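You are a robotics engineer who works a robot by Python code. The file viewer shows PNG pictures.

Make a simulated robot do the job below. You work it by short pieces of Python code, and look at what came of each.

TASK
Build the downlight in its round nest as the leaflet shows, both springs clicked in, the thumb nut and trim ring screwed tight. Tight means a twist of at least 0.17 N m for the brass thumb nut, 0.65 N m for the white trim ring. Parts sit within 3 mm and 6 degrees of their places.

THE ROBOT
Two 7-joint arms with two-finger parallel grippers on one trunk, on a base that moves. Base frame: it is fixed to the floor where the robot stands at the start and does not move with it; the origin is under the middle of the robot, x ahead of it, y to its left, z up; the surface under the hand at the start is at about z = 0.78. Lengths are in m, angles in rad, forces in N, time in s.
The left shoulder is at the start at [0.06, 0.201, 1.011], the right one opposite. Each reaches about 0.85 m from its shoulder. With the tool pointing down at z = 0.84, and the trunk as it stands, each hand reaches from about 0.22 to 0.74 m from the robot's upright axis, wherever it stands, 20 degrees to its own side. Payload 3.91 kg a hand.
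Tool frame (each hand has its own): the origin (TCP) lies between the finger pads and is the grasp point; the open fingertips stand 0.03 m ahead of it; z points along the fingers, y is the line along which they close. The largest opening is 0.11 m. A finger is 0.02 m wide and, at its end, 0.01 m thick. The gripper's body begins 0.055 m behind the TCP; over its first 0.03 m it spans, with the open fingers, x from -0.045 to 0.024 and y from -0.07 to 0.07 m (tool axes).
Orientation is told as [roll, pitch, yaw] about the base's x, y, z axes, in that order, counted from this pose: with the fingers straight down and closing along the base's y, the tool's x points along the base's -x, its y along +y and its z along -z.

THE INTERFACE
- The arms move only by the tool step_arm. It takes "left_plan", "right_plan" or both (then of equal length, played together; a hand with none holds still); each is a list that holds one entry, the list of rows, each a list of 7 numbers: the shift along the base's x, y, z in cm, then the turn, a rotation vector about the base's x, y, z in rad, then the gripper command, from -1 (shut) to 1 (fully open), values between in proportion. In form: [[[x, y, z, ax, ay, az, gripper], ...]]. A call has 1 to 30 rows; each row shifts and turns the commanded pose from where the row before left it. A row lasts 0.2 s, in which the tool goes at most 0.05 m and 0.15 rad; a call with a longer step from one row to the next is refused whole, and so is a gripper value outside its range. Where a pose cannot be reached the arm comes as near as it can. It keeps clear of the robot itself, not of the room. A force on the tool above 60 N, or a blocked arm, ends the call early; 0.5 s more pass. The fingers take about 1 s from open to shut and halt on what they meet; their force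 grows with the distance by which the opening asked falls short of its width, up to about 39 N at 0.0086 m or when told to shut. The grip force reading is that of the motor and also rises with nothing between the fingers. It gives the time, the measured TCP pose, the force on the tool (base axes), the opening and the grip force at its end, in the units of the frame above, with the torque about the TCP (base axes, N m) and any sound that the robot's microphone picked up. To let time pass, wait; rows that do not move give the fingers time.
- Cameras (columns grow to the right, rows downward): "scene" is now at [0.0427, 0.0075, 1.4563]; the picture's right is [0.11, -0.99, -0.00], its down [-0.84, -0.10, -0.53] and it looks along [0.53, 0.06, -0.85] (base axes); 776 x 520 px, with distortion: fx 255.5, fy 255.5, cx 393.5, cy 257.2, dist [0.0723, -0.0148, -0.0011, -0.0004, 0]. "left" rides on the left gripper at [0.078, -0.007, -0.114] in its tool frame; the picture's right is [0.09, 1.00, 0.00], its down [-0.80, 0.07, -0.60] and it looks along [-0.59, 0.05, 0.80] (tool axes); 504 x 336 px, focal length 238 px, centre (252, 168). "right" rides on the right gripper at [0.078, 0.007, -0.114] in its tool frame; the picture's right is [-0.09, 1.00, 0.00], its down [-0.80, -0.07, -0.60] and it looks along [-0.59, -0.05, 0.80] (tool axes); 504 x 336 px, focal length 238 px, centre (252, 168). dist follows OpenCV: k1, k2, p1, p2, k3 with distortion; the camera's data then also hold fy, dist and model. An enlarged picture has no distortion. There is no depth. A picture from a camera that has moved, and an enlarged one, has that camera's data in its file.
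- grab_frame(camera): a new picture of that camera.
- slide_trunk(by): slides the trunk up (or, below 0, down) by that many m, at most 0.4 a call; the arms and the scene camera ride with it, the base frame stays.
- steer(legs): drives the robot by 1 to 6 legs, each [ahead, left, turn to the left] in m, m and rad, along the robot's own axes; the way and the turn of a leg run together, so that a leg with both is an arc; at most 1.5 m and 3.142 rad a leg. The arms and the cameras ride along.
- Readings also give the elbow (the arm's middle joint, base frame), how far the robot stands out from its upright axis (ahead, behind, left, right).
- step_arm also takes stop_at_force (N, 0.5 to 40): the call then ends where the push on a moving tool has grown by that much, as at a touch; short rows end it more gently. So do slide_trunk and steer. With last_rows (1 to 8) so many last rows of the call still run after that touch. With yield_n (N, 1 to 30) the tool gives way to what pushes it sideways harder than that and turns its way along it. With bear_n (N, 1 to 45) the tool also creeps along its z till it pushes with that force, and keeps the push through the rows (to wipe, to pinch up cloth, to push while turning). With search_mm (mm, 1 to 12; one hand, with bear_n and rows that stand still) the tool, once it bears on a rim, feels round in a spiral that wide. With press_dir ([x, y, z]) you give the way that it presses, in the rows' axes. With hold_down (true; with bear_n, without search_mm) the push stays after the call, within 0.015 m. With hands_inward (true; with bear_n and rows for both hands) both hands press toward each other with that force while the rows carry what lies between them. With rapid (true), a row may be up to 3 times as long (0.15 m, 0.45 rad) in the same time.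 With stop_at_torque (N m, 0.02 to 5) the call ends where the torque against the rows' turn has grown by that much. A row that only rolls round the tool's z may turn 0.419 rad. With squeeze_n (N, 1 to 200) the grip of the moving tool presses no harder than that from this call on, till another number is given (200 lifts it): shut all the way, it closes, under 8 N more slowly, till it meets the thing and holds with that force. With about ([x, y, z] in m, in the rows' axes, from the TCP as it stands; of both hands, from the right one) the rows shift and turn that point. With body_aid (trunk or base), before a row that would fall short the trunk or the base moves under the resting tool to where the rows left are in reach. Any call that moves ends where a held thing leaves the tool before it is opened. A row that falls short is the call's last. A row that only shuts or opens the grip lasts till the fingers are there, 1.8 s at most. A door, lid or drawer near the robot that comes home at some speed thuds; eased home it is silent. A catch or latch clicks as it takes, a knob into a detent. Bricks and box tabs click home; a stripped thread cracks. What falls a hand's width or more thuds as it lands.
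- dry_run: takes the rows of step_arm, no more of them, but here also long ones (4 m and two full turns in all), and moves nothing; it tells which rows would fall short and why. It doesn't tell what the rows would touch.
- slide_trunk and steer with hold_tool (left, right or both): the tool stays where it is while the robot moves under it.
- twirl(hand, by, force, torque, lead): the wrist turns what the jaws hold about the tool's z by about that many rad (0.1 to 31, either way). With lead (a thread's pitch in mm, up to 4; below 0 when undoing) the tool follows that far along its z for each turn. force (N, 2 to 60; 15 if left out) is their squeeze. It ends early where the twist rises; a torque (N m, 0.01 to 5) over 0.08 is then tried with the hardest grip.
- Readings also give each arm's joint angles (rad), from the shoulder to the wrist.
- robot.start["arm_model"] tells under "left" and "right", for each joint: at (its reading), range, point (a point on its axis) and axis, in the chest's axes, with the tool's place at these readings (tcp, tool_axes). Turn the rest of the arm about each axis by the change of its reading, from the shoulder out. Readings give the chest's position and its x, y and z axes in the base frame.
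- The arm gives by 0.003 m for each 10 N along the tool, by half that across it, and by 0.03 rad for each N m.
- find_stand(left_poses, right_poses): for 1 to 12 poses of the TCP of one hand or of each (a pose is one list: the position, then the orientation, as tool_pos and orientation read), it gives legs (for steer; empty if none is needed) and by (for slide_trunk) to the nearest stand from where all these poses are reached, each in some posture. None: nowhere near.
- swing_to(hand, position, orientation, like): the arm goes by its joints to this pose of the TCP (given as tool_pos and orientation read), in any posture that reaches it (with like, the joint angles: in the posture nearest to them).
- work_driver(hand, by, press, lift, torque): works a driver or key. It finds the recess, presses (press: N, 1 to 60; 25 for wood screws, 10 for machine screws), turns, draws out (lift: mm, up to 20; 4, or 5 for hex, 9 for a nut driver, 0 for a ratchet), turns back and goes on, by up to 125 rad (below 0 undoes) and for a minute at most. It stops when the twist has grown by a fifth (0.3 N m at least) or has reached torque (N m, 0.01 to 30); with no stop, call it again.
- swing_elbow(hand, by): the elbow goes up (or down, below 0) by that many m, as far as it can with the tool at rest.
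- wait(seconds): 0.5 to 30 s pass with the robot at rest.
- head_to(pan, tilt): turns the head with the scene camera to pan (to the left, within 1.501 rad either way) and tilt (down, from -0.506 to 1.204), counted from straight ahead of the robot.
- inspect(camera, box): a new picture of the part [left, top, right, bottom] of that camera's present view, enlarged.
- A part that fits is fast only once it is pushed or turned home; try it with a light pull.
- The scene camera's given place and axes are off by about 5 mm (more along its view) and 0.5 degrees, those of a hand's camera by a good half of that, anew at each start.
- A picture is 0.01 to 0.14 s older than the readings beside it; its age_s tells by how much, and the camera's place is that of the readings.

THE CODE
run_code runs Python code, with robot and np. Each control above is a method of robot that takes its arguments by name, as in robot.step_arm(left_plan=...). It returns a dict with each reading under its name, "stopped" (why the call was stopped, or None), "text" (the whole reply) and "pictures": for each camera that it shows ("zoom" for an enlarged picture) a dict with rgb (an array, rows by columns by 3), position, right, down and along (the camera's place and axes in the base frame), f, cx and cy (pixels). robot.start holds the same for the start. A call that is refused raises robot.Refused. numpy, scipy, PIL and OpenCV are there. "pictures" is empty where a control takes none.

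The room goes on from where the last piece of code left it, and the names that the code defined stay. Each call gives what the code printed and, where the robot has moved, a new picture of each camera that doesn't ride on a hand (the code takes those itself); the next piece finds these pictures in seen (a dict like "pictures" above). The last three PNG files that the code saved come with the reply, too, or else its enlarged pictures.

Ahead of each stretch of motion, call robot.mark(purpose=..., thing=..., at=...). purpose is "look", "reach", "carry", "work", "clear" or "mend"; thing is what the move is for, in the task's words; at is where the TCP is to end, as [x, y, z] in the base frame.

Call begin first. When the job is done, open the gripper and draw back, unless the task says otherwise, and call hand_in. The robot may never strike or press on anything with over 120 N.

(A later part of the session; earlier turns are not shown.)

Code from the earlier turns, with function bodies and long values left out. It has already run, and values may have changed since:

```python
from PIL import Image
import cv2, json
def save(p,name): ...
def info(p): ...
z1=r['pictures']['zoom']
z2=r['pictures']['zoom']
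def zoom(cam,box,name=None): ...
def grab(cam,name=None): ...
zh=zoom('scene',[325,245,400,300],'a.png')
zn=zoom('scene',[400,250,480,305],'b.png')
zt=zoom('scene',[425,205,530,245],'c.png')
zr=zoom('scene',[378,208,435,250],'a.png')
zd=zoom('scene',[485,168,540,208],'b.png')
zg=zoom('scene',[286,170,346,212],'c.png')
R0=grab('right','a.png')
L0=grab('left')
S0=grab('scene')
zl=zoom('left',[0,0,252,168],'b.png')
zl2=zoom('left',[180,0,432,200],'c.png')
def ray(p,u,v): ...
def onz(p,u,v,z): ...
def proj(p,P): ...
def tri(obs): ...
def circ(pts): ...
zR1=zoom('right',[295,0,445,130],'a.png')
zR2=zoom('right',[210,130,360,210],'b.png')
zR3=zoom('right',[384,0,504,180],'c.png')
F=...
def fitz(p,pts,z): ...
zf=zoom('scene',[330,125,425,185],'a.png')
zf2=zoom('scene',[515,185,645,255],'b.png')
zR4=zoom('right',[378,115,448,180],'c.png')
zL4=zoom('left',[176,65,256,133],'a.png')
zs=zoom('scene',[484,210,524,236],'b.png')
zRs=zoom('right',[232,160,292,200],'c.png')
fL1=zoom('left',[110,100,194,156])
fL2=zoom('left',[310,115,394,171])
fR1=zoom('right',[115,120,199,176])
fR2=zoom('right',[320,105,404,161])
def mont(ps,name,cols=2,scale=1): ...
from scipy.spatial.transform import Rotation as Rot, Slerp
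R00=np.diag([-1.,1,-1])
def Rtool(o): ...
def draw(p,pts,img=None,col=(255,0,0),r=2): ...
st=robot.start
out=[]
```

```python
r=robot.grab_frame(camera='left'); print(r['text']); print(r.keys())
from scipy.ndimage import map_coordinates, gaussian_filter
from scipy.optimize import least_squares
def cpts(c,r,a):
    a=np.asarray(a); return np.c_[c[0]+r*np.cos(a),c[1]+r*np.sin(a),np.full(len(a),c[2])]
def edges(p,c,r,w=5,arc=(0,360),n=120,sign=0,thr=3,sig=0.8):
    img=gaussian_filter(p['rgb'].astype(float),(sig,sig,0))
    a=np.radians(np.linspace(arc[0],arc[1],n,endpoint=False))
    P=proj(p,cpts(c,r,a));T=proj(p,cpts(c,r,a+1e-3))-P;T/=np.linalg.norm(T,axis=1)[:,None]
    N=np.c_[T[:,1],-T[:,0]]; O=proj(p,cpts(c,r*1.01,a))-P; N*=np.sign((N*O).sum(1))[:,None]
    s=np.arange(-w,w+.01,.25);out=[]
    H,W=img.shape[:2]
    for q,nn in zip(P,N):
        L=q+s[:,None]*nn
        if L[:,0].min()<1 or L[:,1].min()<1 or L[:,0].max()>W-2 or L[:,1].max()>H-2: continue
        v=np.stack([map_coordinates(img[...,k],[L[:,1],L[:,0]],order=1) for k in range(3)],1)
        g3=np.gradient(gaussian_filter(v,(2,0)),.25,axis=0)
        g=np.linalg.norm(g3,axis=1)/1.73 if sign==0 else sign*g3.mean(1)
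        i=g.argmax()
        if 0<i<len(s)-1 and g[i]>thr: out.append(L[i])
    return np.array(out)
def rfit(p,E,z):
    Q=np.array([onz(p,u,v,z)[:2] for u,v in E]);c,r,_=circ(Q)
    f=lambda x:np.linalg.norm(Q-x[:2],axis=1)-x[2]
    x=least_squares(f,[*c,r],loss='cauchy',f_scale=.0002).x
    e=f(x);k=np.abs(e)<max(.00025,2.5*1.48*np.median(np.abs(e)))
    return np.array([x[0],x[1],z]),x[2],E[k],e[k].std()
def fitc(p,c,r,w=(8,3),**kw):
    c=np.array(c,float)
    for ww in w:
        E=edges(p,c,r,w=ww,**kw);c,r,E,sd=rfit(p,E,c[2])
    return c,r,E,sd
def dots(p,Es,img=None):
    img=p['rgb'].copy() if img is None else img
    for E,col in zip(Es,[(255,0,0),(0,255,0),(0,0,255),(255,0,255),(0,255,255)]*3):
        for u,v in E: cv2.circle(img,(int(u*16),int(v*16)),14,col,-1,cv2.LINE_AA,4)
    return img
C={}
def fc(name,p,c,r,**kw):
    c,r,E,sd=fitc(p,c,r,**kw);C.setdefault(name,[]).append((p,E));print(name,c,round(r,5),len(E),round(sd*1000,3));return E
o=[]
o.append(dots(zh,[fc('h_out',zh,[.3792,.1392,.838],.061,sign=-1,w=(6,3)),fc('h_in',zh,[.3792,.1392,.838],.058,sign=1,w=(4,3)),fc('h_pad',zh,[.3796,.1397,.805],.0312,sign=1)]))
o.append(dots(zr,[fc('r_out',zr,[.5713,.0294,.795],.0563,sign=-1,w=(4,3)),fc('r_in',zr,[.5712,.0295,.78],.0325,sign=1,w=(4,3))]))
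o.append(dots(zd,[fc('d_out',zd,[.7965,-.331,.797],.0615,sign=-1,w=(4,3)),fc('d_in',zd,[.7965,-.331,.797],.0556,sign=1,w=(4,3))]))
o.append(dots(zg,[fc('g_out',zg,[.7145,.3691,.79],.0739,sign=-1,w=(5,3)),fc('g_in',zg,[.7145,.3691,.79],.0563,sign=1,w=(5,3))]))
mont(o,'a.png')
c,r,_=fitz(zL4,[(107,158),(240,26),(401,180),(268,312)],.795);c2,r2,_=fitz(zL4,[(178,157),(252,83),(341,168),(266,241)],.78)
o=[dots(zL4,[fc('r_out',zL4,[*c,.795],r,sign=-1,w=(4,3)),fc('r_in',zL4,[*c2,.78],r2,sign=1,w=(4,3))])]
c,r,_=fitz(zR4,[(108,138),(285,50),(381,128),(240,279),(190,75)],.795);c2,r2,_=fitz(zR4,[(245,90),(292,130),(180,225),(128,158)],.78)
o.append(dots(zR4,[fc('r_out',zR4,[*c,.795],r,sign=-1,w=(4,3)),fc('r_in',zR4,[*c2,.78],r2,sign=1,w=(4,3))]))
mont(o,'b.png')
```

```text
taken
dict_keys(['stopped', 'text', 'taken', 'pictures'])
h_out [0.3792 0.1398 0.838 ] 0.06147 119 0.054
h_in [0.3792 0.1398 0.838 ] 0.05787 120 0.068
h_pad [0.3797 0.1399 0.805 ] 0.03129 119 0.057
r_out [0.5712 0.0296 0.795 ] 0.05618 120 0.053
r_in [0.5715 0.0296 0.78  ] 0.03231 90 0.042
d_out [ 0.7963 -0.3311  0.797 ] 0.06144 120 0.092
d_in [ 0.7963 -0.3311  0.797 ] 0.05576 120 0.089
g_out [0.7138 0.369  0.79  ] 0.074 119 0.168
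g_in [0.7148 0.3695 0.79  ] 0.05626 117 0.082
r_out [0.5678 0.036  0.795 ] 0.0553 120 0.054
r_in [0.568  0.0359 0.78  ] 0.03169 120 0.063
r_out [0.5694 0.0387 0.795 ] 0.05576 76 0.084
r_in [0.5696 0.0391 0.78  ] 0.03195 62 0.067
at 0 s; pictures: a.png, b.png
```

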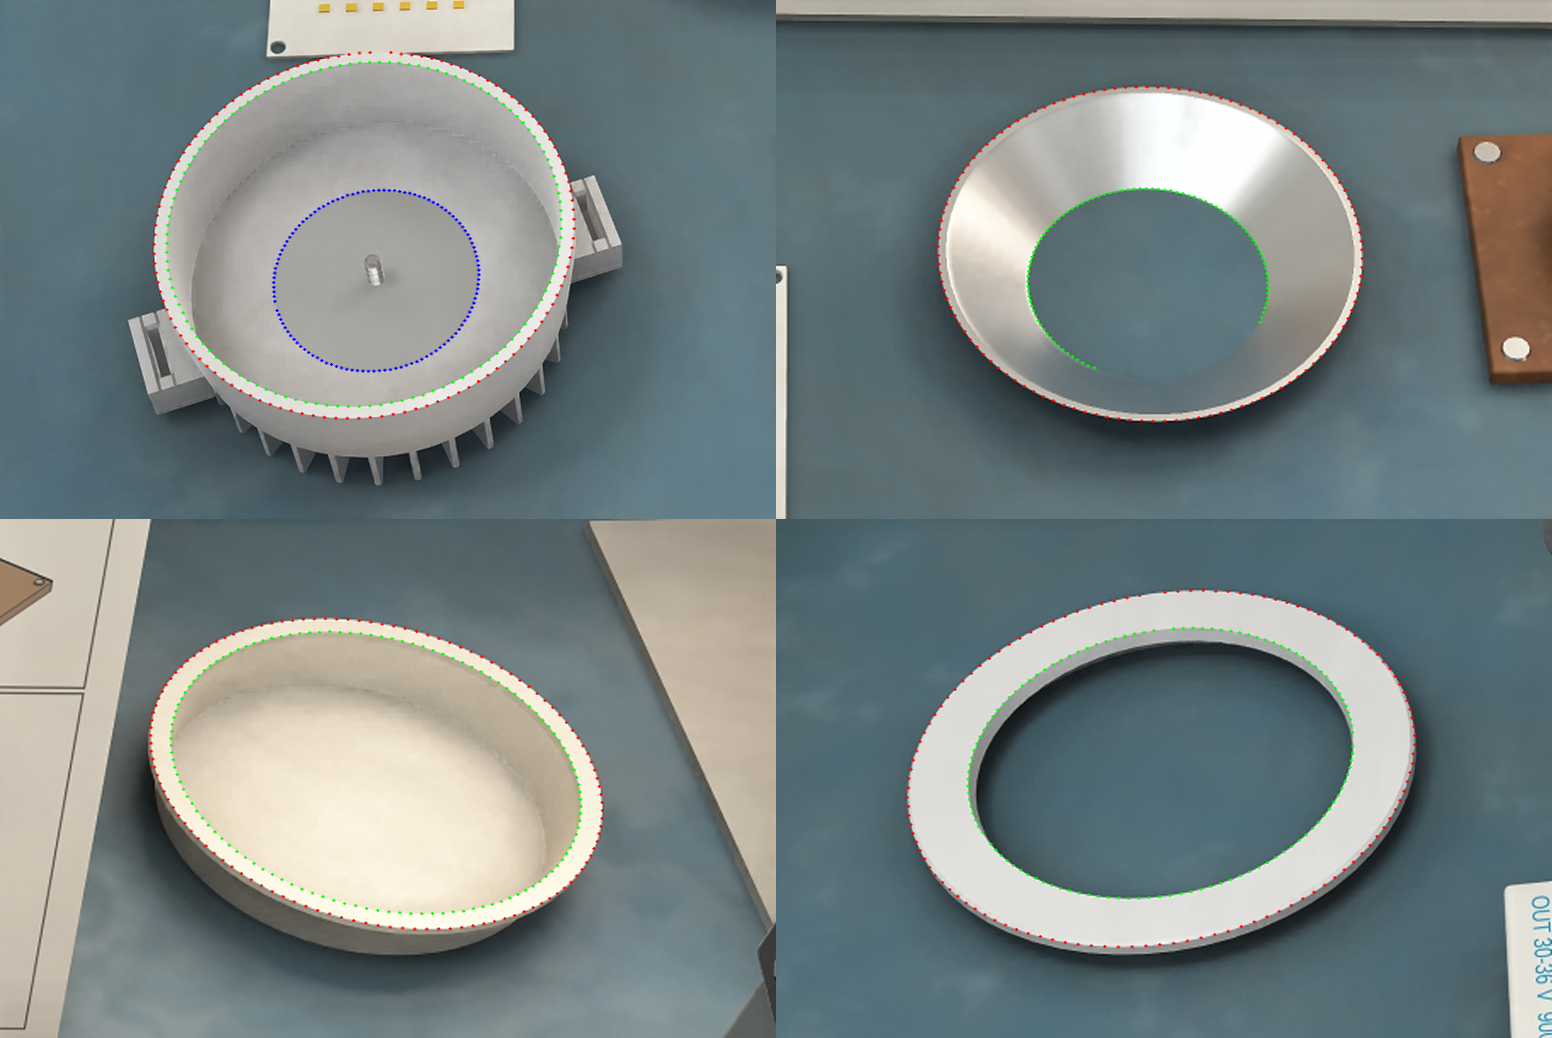

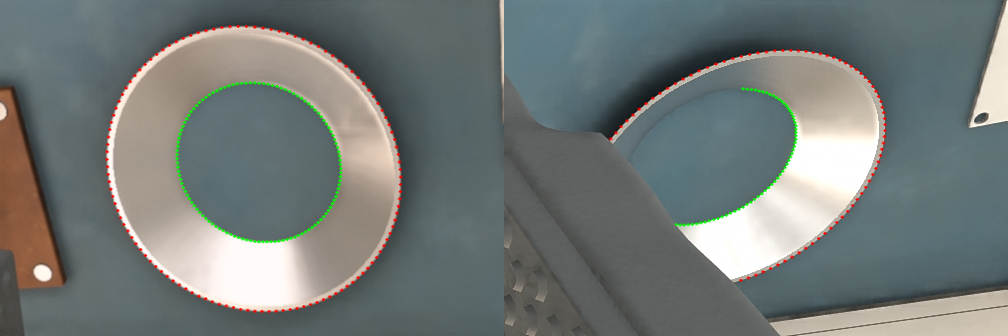

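```python
last=dict(robot.start)
def g(w): return float(np.clip(2*w/0.11-1,-1,1))
grip={'left':1.0,'right':1.0}
def pose(h): return np.array(last[h+'_tool_pos'],float),Rot.from_euler('xyz',last[h+'_orientation'])
def yawR(deg): return Rot.from_euler('z',deg,degrees=True)
def show(r,hs=('left','right')):
    print('t',r['t'],'stopped:',r['stopped'],'|',[ (k,r[k]) for k in r if k not in robot.start])
    for h in hs:
        print(' ',h,np.array(r[h+'_tool_pos']),'rpy°',np.degrees(r[h+'_orientation']).round(2),'F',r[h+'_ft_force'],'M',r[h+'_moment'],'w',r[h+'_gripper_width'],'gf',r[h+'_grasp_force'],'q',r[h+'_joint angles'])
def upd(r,hs=('left','right')):
    global last
    last=r;show(r,hs);return r
def mkrows(h,wps,v=0.035,wv=0.11,n=None,gr=None,gspan=(0,0.7),start=None,blend=0.03):
    p0,R0_=start if start is not None else pose(h)
    P=[p0];Rs=[R0_]
    for p,R in wps:
        P.append(np.array(p,float));Rs.append(Rs[-1] if R is None else R)
    P=np.array(P)
    seg=[max(np.linalg.norm(P[i+1]-P[i])/v,(Rs[i+1]*Rs[i].inv()).magnitude()/wv,1e-3) for i in range(len(P)-1)]
    S=np.r_[0,np.cumsum(seg)]
    if n is None: n=int(min(30,max(2,np.ceil(S[-1])+2)))
    k=np.arange(n);wt=np.minimum(1,np.minimum(k+1,n-k)/3.);s=np.r_[0,np.cumsum(wt)]/wt.sum()*S[-1]
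    sl=Slerp(S,Rot.concatenate(Rs))
    def at(x):
        b=min(blend/v,x,S[-1]-x);xs=np.clip(x+np.linspace(-b,b,9),0,S[-1])
        return np.array([np.interp(xs,S,P[:,j]).mean() for j in range(3)]),sl(xs).mean()
    Q=[at(min(x,S[-1])) for x in s]
    g0=grip[h];g1=g0 if gr is None else gr
    rows=[]
    for i in range(n):
        f=np.clip(((i+1)/n-gspan[0])/(gspan[1]-gspan[0]),0,1)
        rows.append([*map(float,(Q[i+1][0]-Q[i][0])*100),*map(float,(Q[i+1][1]*Q[i][1].inv()).as_rotvec()),float(g0+(g1-g0)*f)])
    return rows
def run(h,rows,**kw):
    r=robot.step_arm(**{h+'_plan':[rows]},**kw);grip[h]=rows[-1][6];return upd(r,(h,))
def dry(h,rows): print(robot.dry_run(**{h+'_plan':[rows]})['text'])
tgt=[0.377,0.205,0.925]
rows=mkrows('left',[(tgt,yawR(0))],gr=g(0.035))
dry('left',rows)
robot.mark(purpose='reach',thing='housing',at=[0.377,0.205,0.846])
r=run('left',rows); print(r['text'], r['pictures'].keys())
L1=grab('left','a.png'); zl1=zoom('scene',[355,110,440,160],'b.png'); print(info(L1))
```

```text
every row is in reach
t 2.6 stopped: None | [("left joints allow a turn about the tool's z of", [3.491, -4.014])]
  left [0.3764 0.2047 0.9256] rpy° [0.17 0.   0.06] F [0.3, -1.3, -0.6] M [0.03, 0.02, 0.02] w 0.0345 gf 0.0 q [-0.271, 0.269, -0.173, 2.053, -0.394, 0.901, 0.363]
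t: 2.6
left_tool_pos: [0.3764, 0.2047, 0.9256]
left_orientation: [0.003, 0.0, 0.001]
left_ft_force: [0.3, -1.3, -0.6]
left_moment: [0.03, 0.02, 0.02]
left_gripper_width: 0.0345
left_grasp_force: 0.0
left_joint angles: [-0.271, 0.269, -0.173, 2.053, -0.394, 0.901, 0.363]
left_elbow: [0.1475, 0.2884, 1.325]
right_tool_pos: [0.3605, -0.2611, 1.0944]
right_orientation: [0.0, 0.001, -0.001]
right_ft_force: [0.3, 0.4, 0.3]
right_moment: [-0.03, -0.02, 0.0]
right_gripper_width: 0.11
right_grasp_force: 0.2
right_joint angles: [-0.213, -0.017, -0.07, 1.737, -0.349, 1.48, 0.185]
right_elbow: [0.052, -0.3186, 1.3288]
left joints allow a turn about the tool's z of: [3.491, -4.014]
trunk travel left (down, up): [-0.455, 0.135]
robot x, y, heading: [-0.0009, -0.0012, -0.001]
stands out: [0.43, 0.287, 0.354, 0.385]
chest position: [0.0006, -0.0016, 1.0103]
chest axes: [[1.0, 0.0, -0.0012], [0.0, 1.0, 0.0001], [0.0012, -0.0001, 1.0]]
head pan, tilt: [0.115, 1.009] dict_keys([])
{'position': array([0.2987, 0.1977, 1.0396]), 'right': array([-0.0874,  0.9961,  0.0044]), 'down': array([0.8016, 0.0677, 0.594 ]), 'along': array([ 0.5915,  0.0554, -0.8045]), 'f': 237.7, 'cx': 252.0, 'cy': 168.0, 'age_s': 0.039, 'rgb': (336, 504, 3)}
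at 3 s; pictures: scene, a.png, b.png
```

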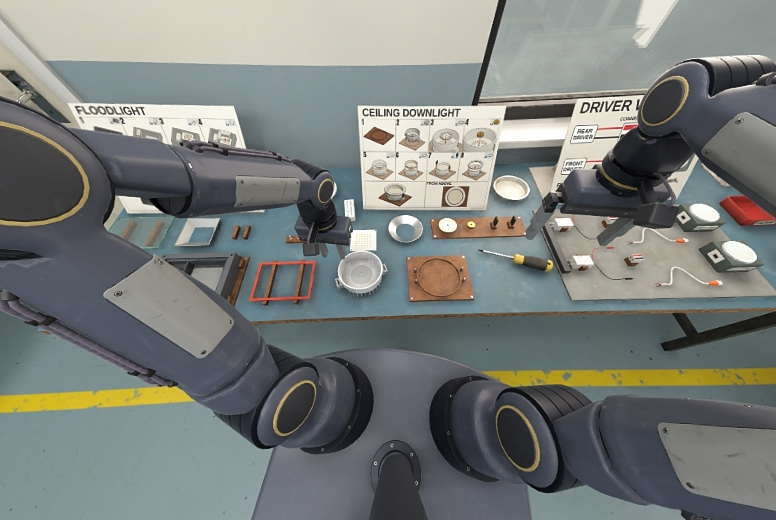

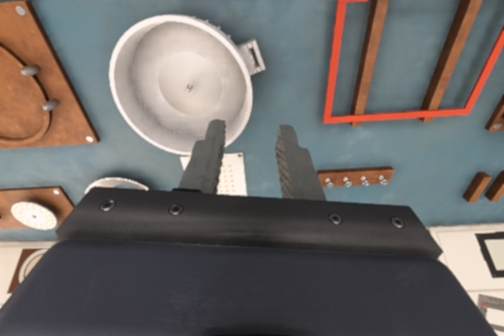

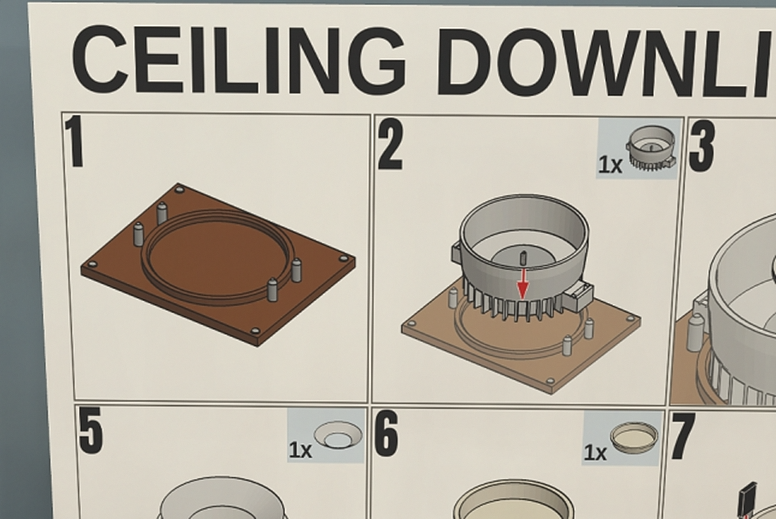

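```python
L1a=zoom('left',[70,5,295,155]);L1b=zoom('left',[0,0,150,150]);L1c=zoom('left',[205,25,289,81]);L1d=zoom('left',[195,105,315,185])
L1e=zoom('left',[0,175,105,245]);L1f=zoom('left',[310,150,400,210])
st1=last
mont([L1a,L1b,L1c,L1d,L1e,L1f],'a.png')
zoom('scene',[392,150,432,180],'b.png')
S1a=zoom('scene',[245,228,335,308],'c.png');print(info(S1a))
```

```text
{'position': array([0.0423, 0.0079, 1.4563]), 'right': array([ 0.1144, -0.9934, -0.0003]), 'down': array([-0.8415, -0.0968, -0.5315]), 'along': array([ 0.528 ,  0.0611, -0.847 ]), 'f': 1668.6, 'cx': 1051.8, 'cy': 189.7, 'age_s': 0.037, 'rgb': (519, 776, 3)}
at 3 s; pictures: a.png, b.png, c.png
```

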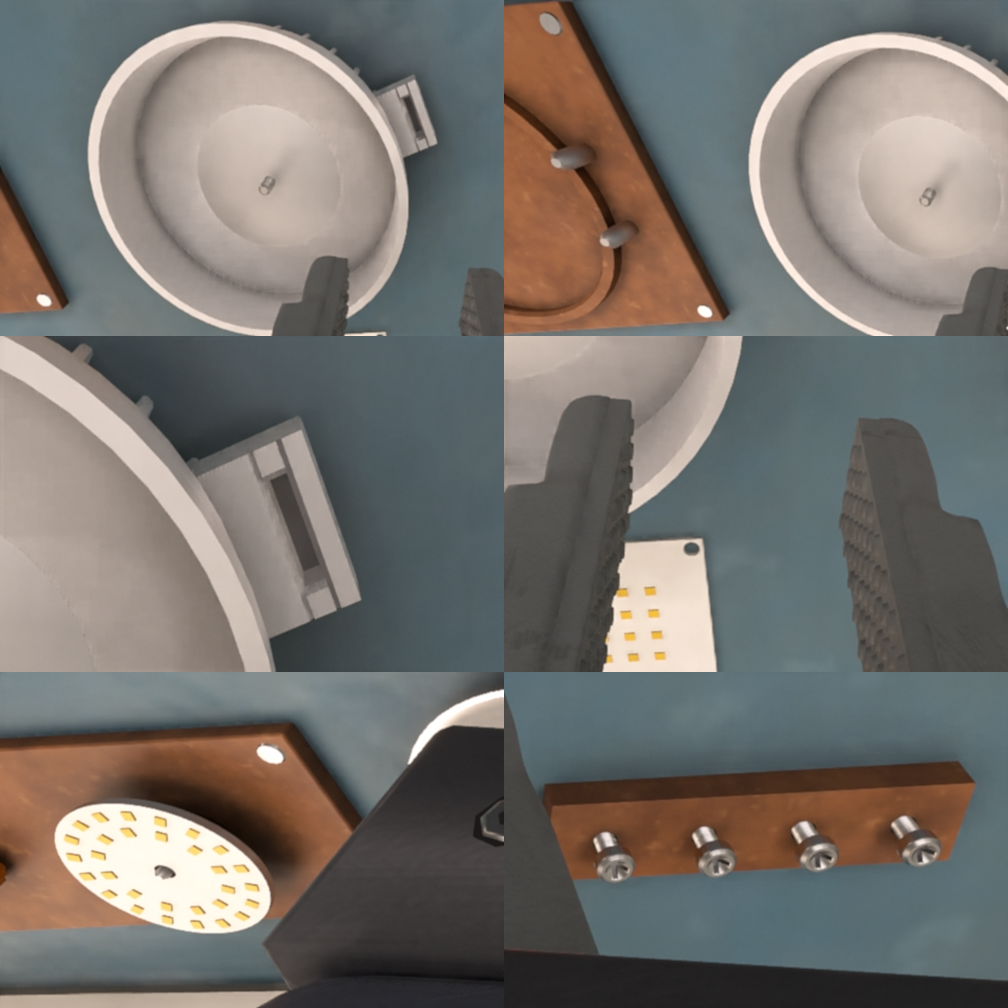

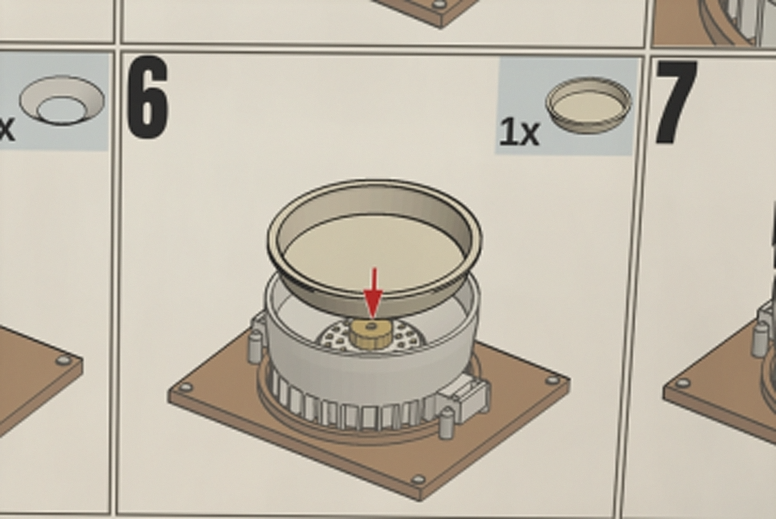

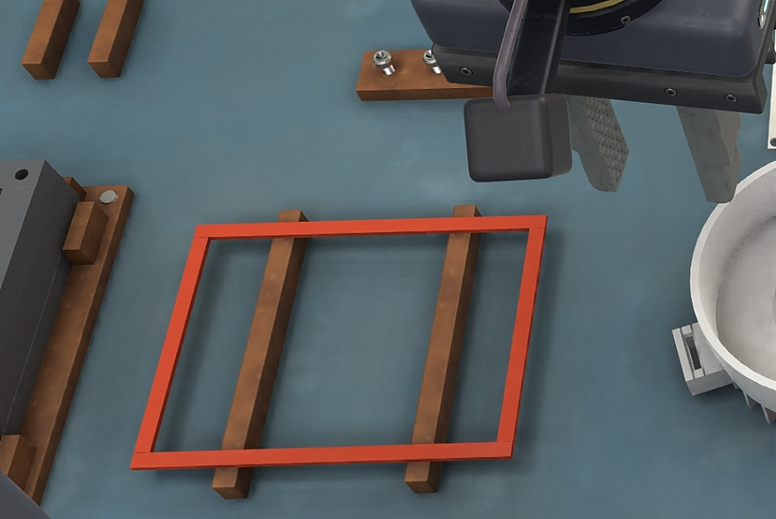

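```python
CAM={'scene':np.zeros(6),'left':np.zeros(6),'right':np.zeros(6)}
def tag(cam,*ps):
    for p in ps: p['cam']=cam
tag('scene',zh,zn,zt,zr,zd,zg,zs,zf,zf2,S0,S1a,z1,z2); tag('left',L0,zl,zl2,zL4,fL1,fL2,L1,L1a,L1b,L1c,L1d,L1e,L1f); tag('right',R0,zR1,zR2,zR3,zR4,zRs,fR1,fR2)
def zoom(cam,box,name=None):
    z=robot.inspect(camera=cam,box=[int(b) for b in box])['pictures']['zoom'];z['cam']=cam
    if name: save(z,name)
    return z
def grab(cam,name=None):
    z=robot.grab_frame(camera=cam)['pictures'][cam];z['cam']=cam
    if name: save(z,name)
    return z
VIEW={}
def vkey(p): return (p['cam'],)+tuple(np.round(p['position'],4))+tuple(np.round(p['right'],3))
def cor(p,e=None):
    if p.get('cor'): return p
    if e is None: e=CAM[p['cam']]+VIEW.get(vkey(p),0)
    M=np.c_[p['right'],p['down'],p['along']];q=dict(p)
    q['position']=p['position']+M@e[:3];M=M@Rot.from_rotvec(e[3:]).as_matrix()
    q['right'],q['down'],q['along']=M.T;q['cor']=True;return q
c,r_,_=fitz(L1a,[(88,150),(215,21),(409,215),(280,335)],.838)
o=[dots(L1a,[fc('h_out',L1a,[*c,.838],r_,sign=-1,w=(4,2))])]
F['nFL'].append((L1b,705-504,311.5));F['nNL'].append((L1b,549-504,23))
F['pinFL'].append((L1b,604-504,241));F['pinNL'].append((L1b,556-504,162))
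F['tNL'].append((L1e,270,754-672));F['led'].append((L1e,163,873-672))
F['nut'][0]=(zt,346,255.5)
F['sq1']=[(zh,278,47),(L1d,692-504,548-336),(zl2,261,87)]
F['rf1']=[(S1a,548,214),(L1,324,124),(zl2,378,28)]
F['rf2']=[(S1a,197,225),(L1,472,114)]
F['tFL'].append((fL1,381,122));F['led'].append((fL1,208,52))
# fingertip observations: picture, tool pose, opening, side, x sign, u, v
MOUNT={}
def toolof(p):
    M=np.c_[p['right'],p['down'],p['along']];t,A=MOUNT[p['cam']];Rm=M@A.T;return p['position']-Rm@t,Rm
Rm=Rtool(st1['left_orientation']);print(Rm.T@(L1['position']-st1['left_tool_pos']),Rm.T@np.c_[L1['right'],L1['down'],L1['along']])
R1=grab('right');Rm=Rtool(st1['right_orientation']);print(Rm.T@(R1['position']-st1['right_tool_pos']),Rm.T@np.c_[R1['right'],R1['down'],R1['along']],R1['position'])
mont(o,'a.png',cols=1)
```

```text
h_out [0.3765 0.1454 0.838 ] 0.05985 103 0.066
[ 0.0777 -0.0066 -0.114 ] [[ 0.0864 -0.8017 -0.5916]
 [ 0.9962  0.0687  0.0524]
 [-0.0014 -0.5938  0.8047]]
[ 0.0766  0.0058 -0.1125] [[-0.0869 -0.8005 -0.5929]
 [ 0.9962 -0.0705 -0.0509]
 [-0.001  -0.5951  0.8037]] [ 0.284  -0.2552  1.207 ]
at 3 s; pictures: a.png
```

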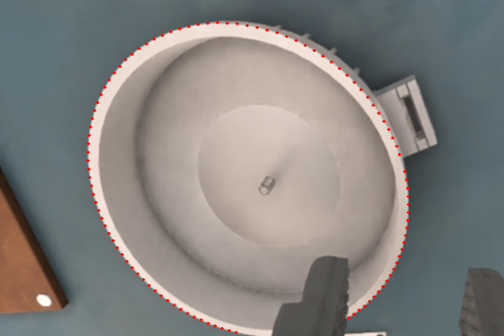

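```python
def mk(s):
    a=np.radians(5)*s;t=np.arcsin(0.5946)
    rt=np.array([np.sin(a),np.cos(a),0]);al=np.array([-np.sin(t)*np.cos(a),np.sin(t)*np.sin(a),np.cos(t)])
    return np.array([0.0777,-0.0068*s,-0.114]),np.c_[rt,np.cross(al,rt),al]
MOUNT['left']=mk(1);MOUNT['right']=mk(-1);print(MOUNT)
def intool(p,e=None):
    q=dict(p);t,A=MOUNT[p['cam']];q['position']=t;q['right'],q['down'],q['along']=A.T;q['cor']=False
    return cor(q,CAM[p['cam']] if e is None else e)
TIP=[(fL1,.1099,-1,1,346,95),(fL1,.1099,-1,-1,366,246),(fL2,.1099,1,1,148,84),(fL2,.1099,1,-1,100,228),
(fR1,.11,-1,1,330,80),(fR1,.11,-1,-1,378,220),(fR2,.11,1,1,125,86),(fR2,.11,1,-1,101,242),
(L1d,.0345,-1,1,126,63),(L1d,.0345,1,1,356,83),(L1d,.0345,1,-1,337,185)]
STIP=[(S1a,st1,'left',1,1,616,191),(S1a,st1,'left',1,-1,629,160),(S1a,st1,'left',-1,1,709,201),
(zf,st,'left',1,1,178,407),(zf,st,'left',1,-1,192,362),(zf,st,'left',-1,1,613,442),(zf2,st,'right',-1,-1,498,369),(zf2,st,'right',-1,1,516,421),(zf2,st,'right',1,1,111,383)]
TOOLR={vkey(L0):st,vkey(R0):st,vkey(L1):st1}
CI={}
SAME=[('h_out','h_in',True),('h_out','h_pad',False),('r_out','r_in',False)]
EXTRA=[]
def rays(p,E):
    x=(E[:,0]-p['cx'])/p['f'];y=(E[:,1]-p['cy'])/p['f']
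    return x[:,None]*p['right']+y[:,None]*p['down']+p['along']
PT={}
def BA(verbose=True):
    cams=['scene','left','right']
    vs=sorted({vkey(o[0]) for v in F.values() for o in v}|{vkey(o[0]) for v in C.values() for o in v})
    fk=list(F);ck=list(C)
    for k in ck:
        if k not in CI:
            p,E=C[k][0];c,r,_,_=rfit(cor(p),E,CZ[k]);CI[k]=np.r_[c,r]
    x0=np.concatenate([CAM[c] for c in cams]+[VIEW.get(v,np.zeros(6)) for v in vs]+[tri([(cor(p),u,v) for p,u,v in F[k]])[0] for k in fk]+[CI[k] for k in ck]+[[.009,.03,0.]])
    def un(x):
        i=18;cm={c:x[6*j:6*j+6] for j,c in enumerate(cams)}
        vw={v:x[i+6*j:i+6*j+6] for j,v in enumerate(vs)};i+=6*len(vs)
        pt={k:x[i+3*j:i+3*j+3] for j,k in enumerate(fk)};i+=3*len(fk)
        ci={k:x[i+4*j:i+4*j+4] for j,k in enumerate(ck)}
        return cm,vw,pt,ci,x[-3:]
    def res(x,lab=None):
        cm,vw,pt,ci,tp=un(x);R=[];cache={}
        def cc(p):
            if id(p) not in cache: cache[id(p)]=cor(p,cm[p['cam']]+vw.get(vkey(p),0))
            return cache[id(p)]
        def add(l,r):
            R.append(np.atleast_1d(r))
            if lab is not None: lab.append((l,np.atleast_1d(r)))
        add('sc',cm['scene']/np.array([.004,.004,.007,.007,.007,.007]))
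        for c in cams[1:]: add(c,cm[c]/np.array([.0025,.0025,.004,.004,.004,.004]))
        for v in vs: add(v[:4],vw[v]/np.array([.0007]*3+[.0012]*3))
        for k in fk:
            for p,u,v in F[k]: add((k,p['cam'],u,v),(proj(cc(p),pt[k])[0]-[u,v])/max(.7,p['f']/1500))
        for k in ck:
            for p,E in C[k]:
                q=cc(p);E=E[::max(1,len(E)//24)];D=rays(q,E);t=(ci[k][2]-q['position'][2])/D[:,2];Q=q['position']+D*t[:,None]
                add((k,p['cam']),(np.linalg.norm(Q[:,:2]-ci[k][:2],axis=1)-ci[k][3])/(t/p['f'])/max(1.2,p['f']/1200))
        for p,w,s,xs,u,v in TIP: add(('tip',p['cam'],u,v),(proj(intool(p,cm[p['cam']]),[xs*tp[0],s*(w/2+tp[2]),tp[1]])[0]-[u,v])/(p['f']/400))
        for p,s_,h,s,xs,u,v in STIP:
            P=np.array(s_[h+'_tool_pos'])+Rtool(s_[h+'_orientation'])@np.array([xs*tp[0],s*(s_[h+'_gripper_width']/2+tp[2]),tp[1]])
            add(('stip',u,v),(proj(cc(p),P)[0]-[u,v])/(p['f']/500))
        add('tp',(tp-[.009,.03,0])/[.001,.0004,.0003])
        for a,b,z in SAME:
            if a in ci and b in ci: add((a,b),(ci[a]-ci[b])[:3 if z else 2]/.0001)
        for l,f in EXTRA: add(l,f(pt,ci))
        return np.concatenate(R)
    s=least_squares(res,x0,x_scale=.001,loss='soft_l1',f_scale=1.5,max_nfev=40)
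    cm,vw,pt,ci,tp=un(s.x);CAM.update(cm);VIEW.update(vw);PT.update(pt);CI.update(ci)
    sd=np.sqrt(np.diag(np.linalg.pinv(s.jac.T@s.jac)));sm,_,sp,sc,_=un(sd)
    lab=[];res(s.x,lab)
    for c in cams: print(c,(cm[c]*1000).round(1),'+-',(sm[c]*1000).round(1))
    print('tip',tp)
    if verbose:
        for k in fk: print(k,pt[k],(sp[k]*1000).round(1))
        for k in ck: print(k,ci[k],(sc[k]*1000).round(1))
    for l,r in lab:
        if np.abs(r).max()>2.2: print('  big',l,np.abs(r).max().round(1))
CZ={'h_out':.838,'h_in':.838,'h_pad':.805,'r_out':.795,'r_in':.78,'d_out':.797,'d_in':.797,'g_out':.79,'g_in':.79}
Cold={k:C.pop(k) for k in ['d_out','d_in','g_out','g_in']}
EXTRA.append(('bolts',lambda pt,ci:np.array([pt[k][2]-pt['nFL'][2] for k in['nFR','nNL','nNR']]+[pt[k][2]-pt['tFL'][2] for k in['tFR','tNL','tNR']]+[pt[k][2]-pt['pinFL'][2] for k in['pinFR','pinNL','pinNR']])/.0002))
BA()
```

```text
{'left': (array([ 0.0777, -0.0068, -0.114 ]), array([[ 0.0872, -0.801 , -0.5923],
       [ 0.9962,  0.0701,  0.0518],
       [ 0.    , -0.5946,  0.804 ]])), 'right': (array([ 0.0777,  0.0068, -0.114 ]), array([[-0.0872, -0.801 , -0.5923],
       [ 0.9962, -0.0701, -0.0518],
       [ 0.    , -0.5946,  0.804 ]]))}
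scene [-2.5  0.3  7.4 -3.1 -4.7 -3.9] +- [1.5 1.4 1.1 2.2 2.1 1.7]
left [ 0.4 -0.2 -0.9  1.3 -0.3  1.4] +- [0.4 0.5 1.  2.2 2.1 1.5]
right [-1.9 -3.8  1.9 -2.1 -0.4 -1.5] +- [0.4 0.5 0.9 2.3 2.1 1.6]
tip [0.0095 0.0299 0.0006]
nFL [0.4574 0.0155 0.7867] [1.  0.5 1.4]
nFR [ 0.4824 -0.1488  0.7867] [1.1 0.6 1.4]
nNL [ 0.3285 -0.0045  0.7867] [0.8 0.5 1.4]
nNR [ 0.3541 -0.1686  0.7867] [0.9 0.6 1.4]
tFL [ 0.6181 -0.0513  0.7839] [1.4 0.6 1.6]
tNL [ 0.5525 -0.0616  0.7839] [1.3 0.6 1.6]
tFR [ 0.6615 -0.3344  0.7839] [1.7 1.1 1.7]
tNR [ 0.5957 -0.344   0.7839] [1.5 1.1 1.7]
nut [ 0.605  -0.1751  0.7952] [1.5 0.7 1.7]
led [ 0.5911 -0.0986  0.7988] [1.3 0.6 1.5]
pinFL [ 0.4121 -0.0066  0.8038] [0.9 0.5 1.4]
pinNL [ 0.3774 -0.012   0.8037] [0.8 0.5 1.4]
pinFR [ 0.433  -0.1417  0.8038] [1.  0.6 1.4]
pinNR [ 0.3985 -0.147   0.8037] [0.9 0.6 1.4]
sq1 [0.4705 0.1978 0.7797] [1.2 0.7 1.8]
rf1 [0.41   0.2896 0.7952] [1.1 1.1 2.3]
rf2 [0.3824 0.4436 0.8009] [1.6 2.6 3.3]
h_out [0.3775 0.1445 0.8343 0.061 ] [0.8 0.5 1.3 0.2]
h_in [0.3775 0.1445 0.8343 0.0575] [0.8 0.5 1.3 0.2]
h_pad [0.3775 0.1445 0.8023 0.031 ] [0.8 0.5 1.4 0.1]
r_out [0.5672 0.0362 0.7927 0.0556] [1.2 0.5 1.5 0.2]
r_in [0.5672 0.0362 0.7782 0.0319] [1.2 0.5 1.6 0.1]
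  big ('stip', 629, 160) 2.3
at 3 s; pictures: none, as the robot has not moved
```

```python
a=tri([(cor(zh),148,394),(cor(L1c),299,81)]);b=tri([(cor(zh),128,320),(cor(L1c),360,265)]);print(a,b)
zlug=(a[0][2]+b[0][2])/2
Q=[onz(cor(zh),u,v,zlug) for u,v in [(148,394),(128,320),(622,245),(594,175)]];print(Q)
d=(Q[0]+Q[1]-Q[2]-Q[3])/2;print('lug yaw',np.degrees(np.arctan2(d[1],d[0]))-90,np.linalg.norm(d),np.linalg.norm(Q[0]-Q[1]),np.mean(Q,0))
print('nest ring',fitz(cor(zn),[(184,240),(365,77),(576,265),(395,422)],.792))
print('fins',fitz(cor(zh),[(244,432),(271,455),(303,473),(340,483),(379,485),(417,480),(455,467),(490,448),(519,423),(543,393),(559,361)],0.778))
print('stud top',tri([(cor(zh),372,261),(cor(L1a),264,189)]))
tgt=[0.3775,0.1445+0.0590,0.8343-0.022+0.03]
rows=mkrows('left',[(tgt,yawR(0))],v=0.025)
r=run('left',rows)
L2=grab('left');L2a=zoom('left',[20,20,320,220])
mont([L2,L2a],'a.png')
```

```text
(array([0.3307, 0.204 , 0.8035]), [0.35, 0.35]) (array([0.3562, 0.2166, 0.7993]), [0.14, 0.14])
[array([0.3319, 0.2043, 0.8014]), array([0.3551, 0.2161, 0.8014]), array([0.3982, 0.0721, 0.8014]), array([0.4218, 0.0841, 0.8014])]
lug yaw 26.721956736563655 0.1479095106796868 0.025995965067825103 [0.3767 0.1441 0.8014]
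nest ring (array([ 0.4055, -0.0768]), np.float64(0.05958837202054477), np.float64(0.00012708550870096938))
fins (array([0.377 , 0.1442]), np.float64(0.05641402157814661), np.float64(0.00019992396345539328))
stud top (array([0.3773, 0.1445, 0.8134]), [0.04, 0.04])
t 4.2 stopped: None | [("left joints allow a turn about the tool's z of", [3.84, -4.014])]
  left [0.3775 0.2049 0.8424] rpy° [-0.34  0.06 -0.06] F [-0.1, -0.3, -0.3] M [0.02, 0.01, -0.02] w 0.0345 gf 0.0 q [-0.204, 0.476, -0.211, 2.122, -0.445, 0.606, 0.391]
at 4 s; pictures: scene, a.png
```

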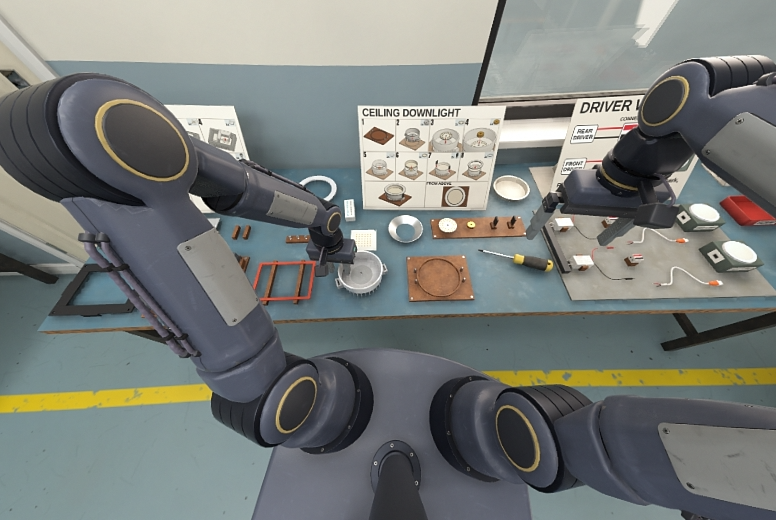

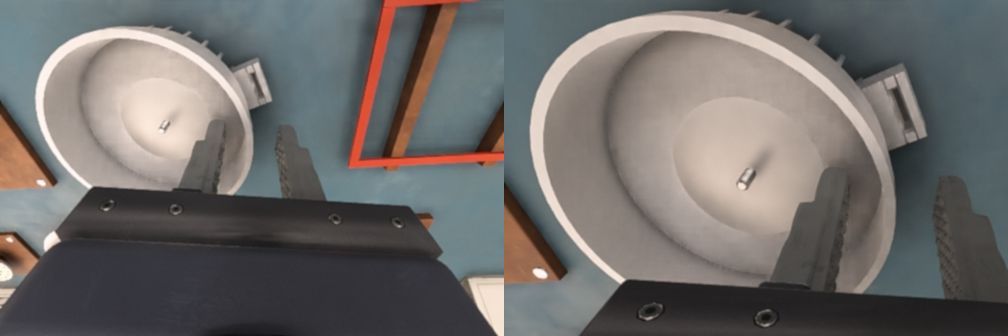

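```python
def addc(name,p,**kw):
    c,r,E,sd=fitc(cor(p),CI[name][:3],CI[name][3],**kw);C[name].append((p,E));print(name,c,round(r,5),len(E),round(sd*1000,3));return E
E=addc('h_out',L2a,sign=-1,w=(4,2),arc=(100,300))
F['nFL'].append((L2a,540-504,273.5));F['rf1'].append((L2,349.5,166.5))
BA(False);print(CI['h_out'],np.mean([PT[k] for k in['nFL','nFR','nNL','nNR']],0))
r=run('left',[[0,0,0,0,0,0,-1]])
L3a=zoom('left',[20,20,320,220])
c,rr,E3,sd=fitc(cor(L3a),CI['h_out'][:3],.061,sign=-1,w=(5,2),arc=(100,300));print(c,rr,sd)
mont([dots(L2a,[E]),dots(L3a,[E3])],'a.png')
```

```text
h_out [0.3781 0.1443 0.8343] 0.06089 116 0.057
scene [-2.8  0.5  7.6 -2.9 -4.3 -3.8] +- [1.4 1.4 1.1 2.1 2.1 1.7]
left [ 0.6 -0.2 -0.9  0.9 -1.1  1.5] +- [0.4 0.4 1.  2.  2.  1.5]
right [-1.8 -3.8  1.9 -2.3 -0.8 -1.3] +- [0.4 0.5 0.9 2.3 2.1 1.6]
tip [0.0095 0.0299 0.0006]
  big ('stip', 629, 160) 2.5
[0.3778 0.1443 0.8342 0.061 ] [ 0.4058 -0.0767  0.7869]
t 5.2 stopped: None | [('left_mean force', [-0.31, 0.04, 1.26]), ('right_mean force', [-0.01, -0.07, -0.17]), ("left joints allow a turn about the tool's z of", [3.84, -4.014])]
  left [0.378  0.2039 0.8443] rpy° [-0.97  0.23 -0.23] F [-0.9, -0.5, 4.1] M [-0.57, 0.03, -0.08] w 0.0035 gf 38.8 q [-0.19, 0.471, -0.201, 2.117, -0.431, 0.611, 0.368]
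[0.3778 0.1445 0.8342] 0.0610821492704863 7.02668655016739e-05
at 5 s; pictures: scene, a.png
```

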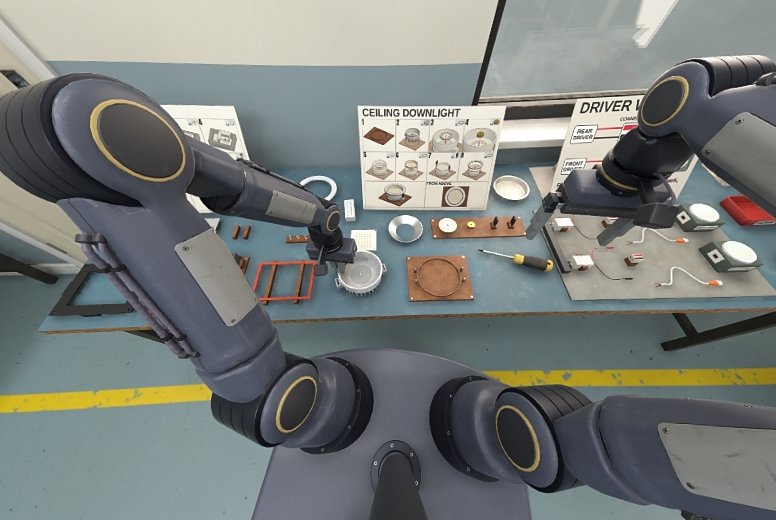

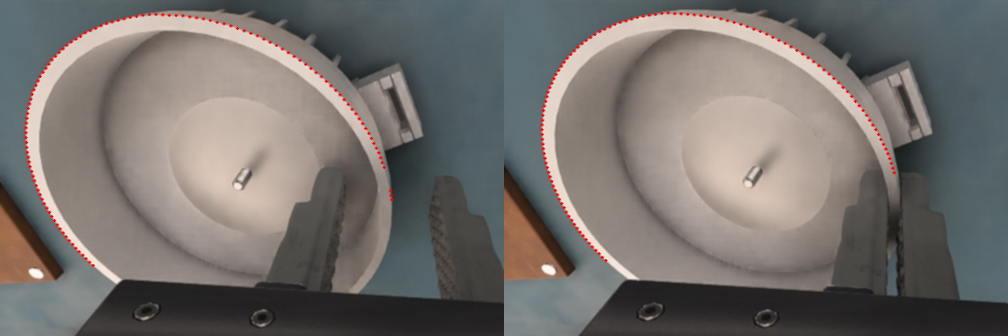

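```python
NEST=np.array([0.4058,-0.0767]);NYAW=8.8
dy=NYAW-26.7
off=yawR(dy).apply([0,0.0594,0])
p0,_=pose('left')
tgt=np.r_[NEST,0.844+0.062]+off
robot.mark(purpose='carry',thing='housing',at=[tgt[0],tgt[1],0.852])
Rn=pose('left')[1]
rows=mkrows('left',[(p0+[0,0,0.07],Rn),(tgt,yawR(dy)*Rn)],v=0.025)
dry('left',rows)
r=run('left',rows)
L4=grab('left');L4a=zoom('left',[20,20,320,220])
S4=zoom('scene',[385,225,490,305],'b.png')
mont([L4,L4a],'a.png')
R4=zoom('right',[290,0,470,125],'c.png')
```

```text
every row is in reach
t 9.0 stopped: None | [("left joints allow a turn about the tool's z of", [4.014, -3.491])]
  left [ 0.4254 -0.0181  0.9033] rpy° [ -0.11   0.06 -17.82] F [-0.2, 0.0, -1.9] M [0.02, -0.01, -0.04] w 0.0034 gf 38.8 q [-0.572, 0.735, 0.014, 1.677, -0.368, 0.96, 0.522]
at 9 s; pictures: scene, b.png, a.png, c.png
```

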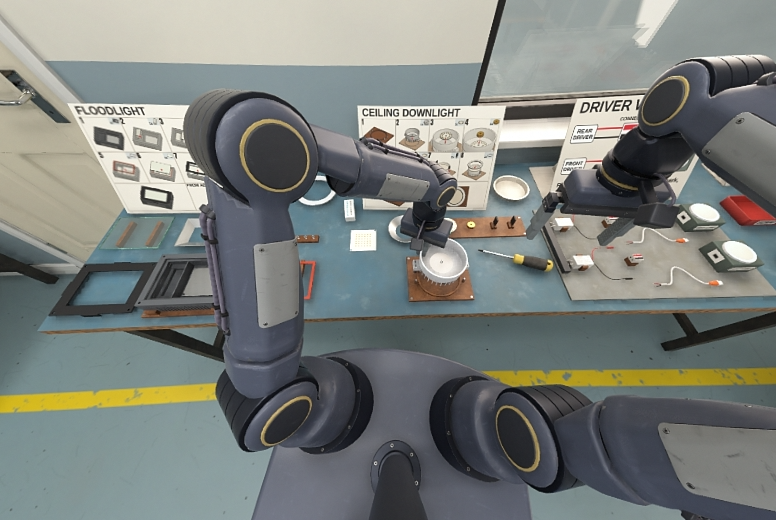

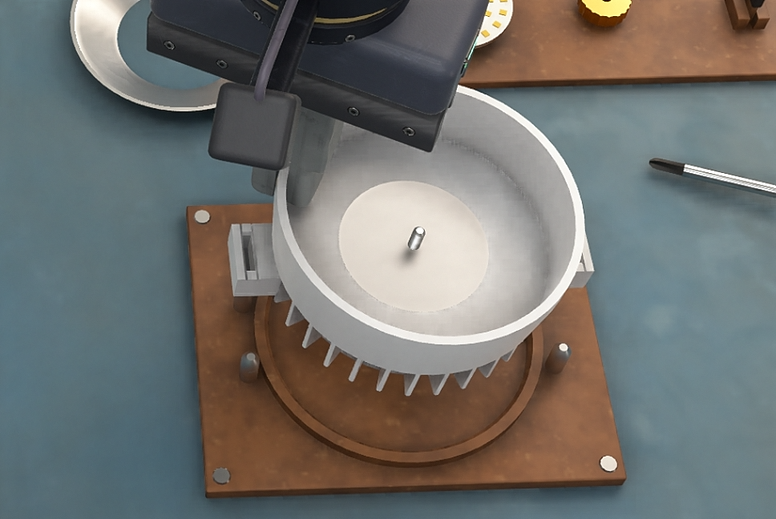

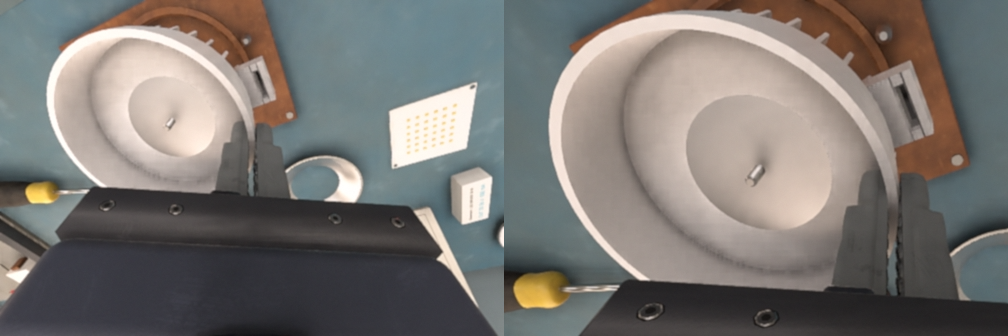

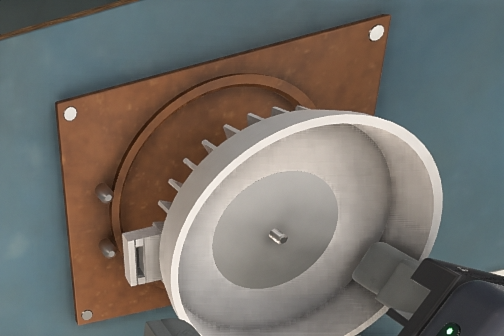

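```python
def local(p,c,R):
    q=dict(cor(p));Ri=R.inv()
    q['position']=Ri.apply(q['position']-c)
    for k in('right','down','along'): q[k]=Ri.apply(q[k])
    return q
def fitpose(c,rv,specs,ws=(8,4,2),name=None):
    # specs: (pic, radius, dz, sign, arc)
    x=np.r_[c,rv[:2]]
    for w in ws:
        R=Rot.from_rotvec([x[3],x[4],0]);Es=[edges(local(p,x[:3],R),[0,0,dz],r,w=w,sign=sg,arc=arc,n=60) for p,r,dz,sg,arc in specs]
        def f(x):
            R=Rot.from_rotvec([x[3],x[4],0]);o=[]
            for (p,r,dz,sg,arc),E in zip(specs,Es):
                if len(E)==0: continue
                q=local(p,x[:3],R);D=rays(q,E);t=(dz-q['position'][2])/D[:,2];Q=q['position']+D*t[:,None]
                o.append(np.linalg.norm(Q[:,:2],axis=1)-r)
            return np.concatenate(o)
        s=least_squares(f,x,loss='cauchy',f_scale=.0003,x_scale=[1,1,1,10,10]);x=s.x
    print('centre',x[:3],'tilt°',np.degrees(x[3:]).round(2),'med res mm',round(np.median(np.abs(s.fun))*1000,2))
    if name:
        ims={}
        for (p,*_),E in zip(specs,Es): ims[id(p)]=dots(p,[E],ims.get(id(p)))
        mont(list(ims.values()),name)
    return x[:3],Rot.from_rotvec([x[3],x[4],0])
print(tri([(cor(S4),419,231),(cor(L4a),749-504,183),(cor(R4),284,239)]))
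hc,hR=fitpose([0.407,-0.075,0.893],[0.02,0],[(S4,.061,0,-1,(-200,0)),(S4,.031,-.032,-1,(0,360)),(L4a,.061,0,-1,(100,280)),(L4a,.031,-.032,0,(0,360)),(R4,.031,-.032,1,(0,360)),(R4,.061,0,-1,(100,290))],name='a.png')
print(hc+hR.apply([0,0,-.056]))
Q=[onz(local(S4,hc,hR),u,v,-.033) for u,v in [(232,279),(230,224),(594,271)]]+[onz(local(R4,hc,hR),u,v,-.033) for u,v in [(127,241),(131,288)]];print(Q)
d=(Q[0]+Q[1]-Q[3]-Q[4]);print(np.degrees(np.arctan2(d[1],d[0]))-90);d=Q[0]-Q[2];print(np.degrees(np.arctan2(d[1],d[0]))-90)
print(onz(cor(L4a),957-504,160,PT['nFL'][2]),PT['nFL'],onz(cor(L4a),883-504,35,PT['pinNL'][2]),PT['pinNL'])
print(onz(cor(S4),202,216.5,PT['nFL'][2]),onz(cor(S4),608,464,PT['nFL'][2]),PT['nNR'])
```

```text
(array([ 0.4071, -0.0734,  0.8731]), [0.39, 0.29, 0.17])
centre [ 0.4073 -0.0748  0.8927] tilt° [ 3.   -0.76] med res mm 0.23
[ 0.408  -0.0719  0.8367]
[array([-0.0261,  0.0734, -0.033 ]), array([-0.0005,  0.0763, -0.033 ]), array([-0.0006, -0.0744, -0.033 ]), array([-0.0004, -0.0758, -0.033 ]), array([ 0.0267, -0.0706, -0.033 ])]
10.132121517659584
9.816252069283976
[0.4561 0.0153 0.7869] [0.4576 0.0153 0.7869] [ 0.3765 -0.0121  0.8038] [ 0.3777 -0.0121  0.8038]
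[0.4572 0.0155 0.7869] [ 0.3536 -0.1683  0.7869] [ 0.3543 -0.1686  0.7869]
at 9 s; pictures: a.png
```

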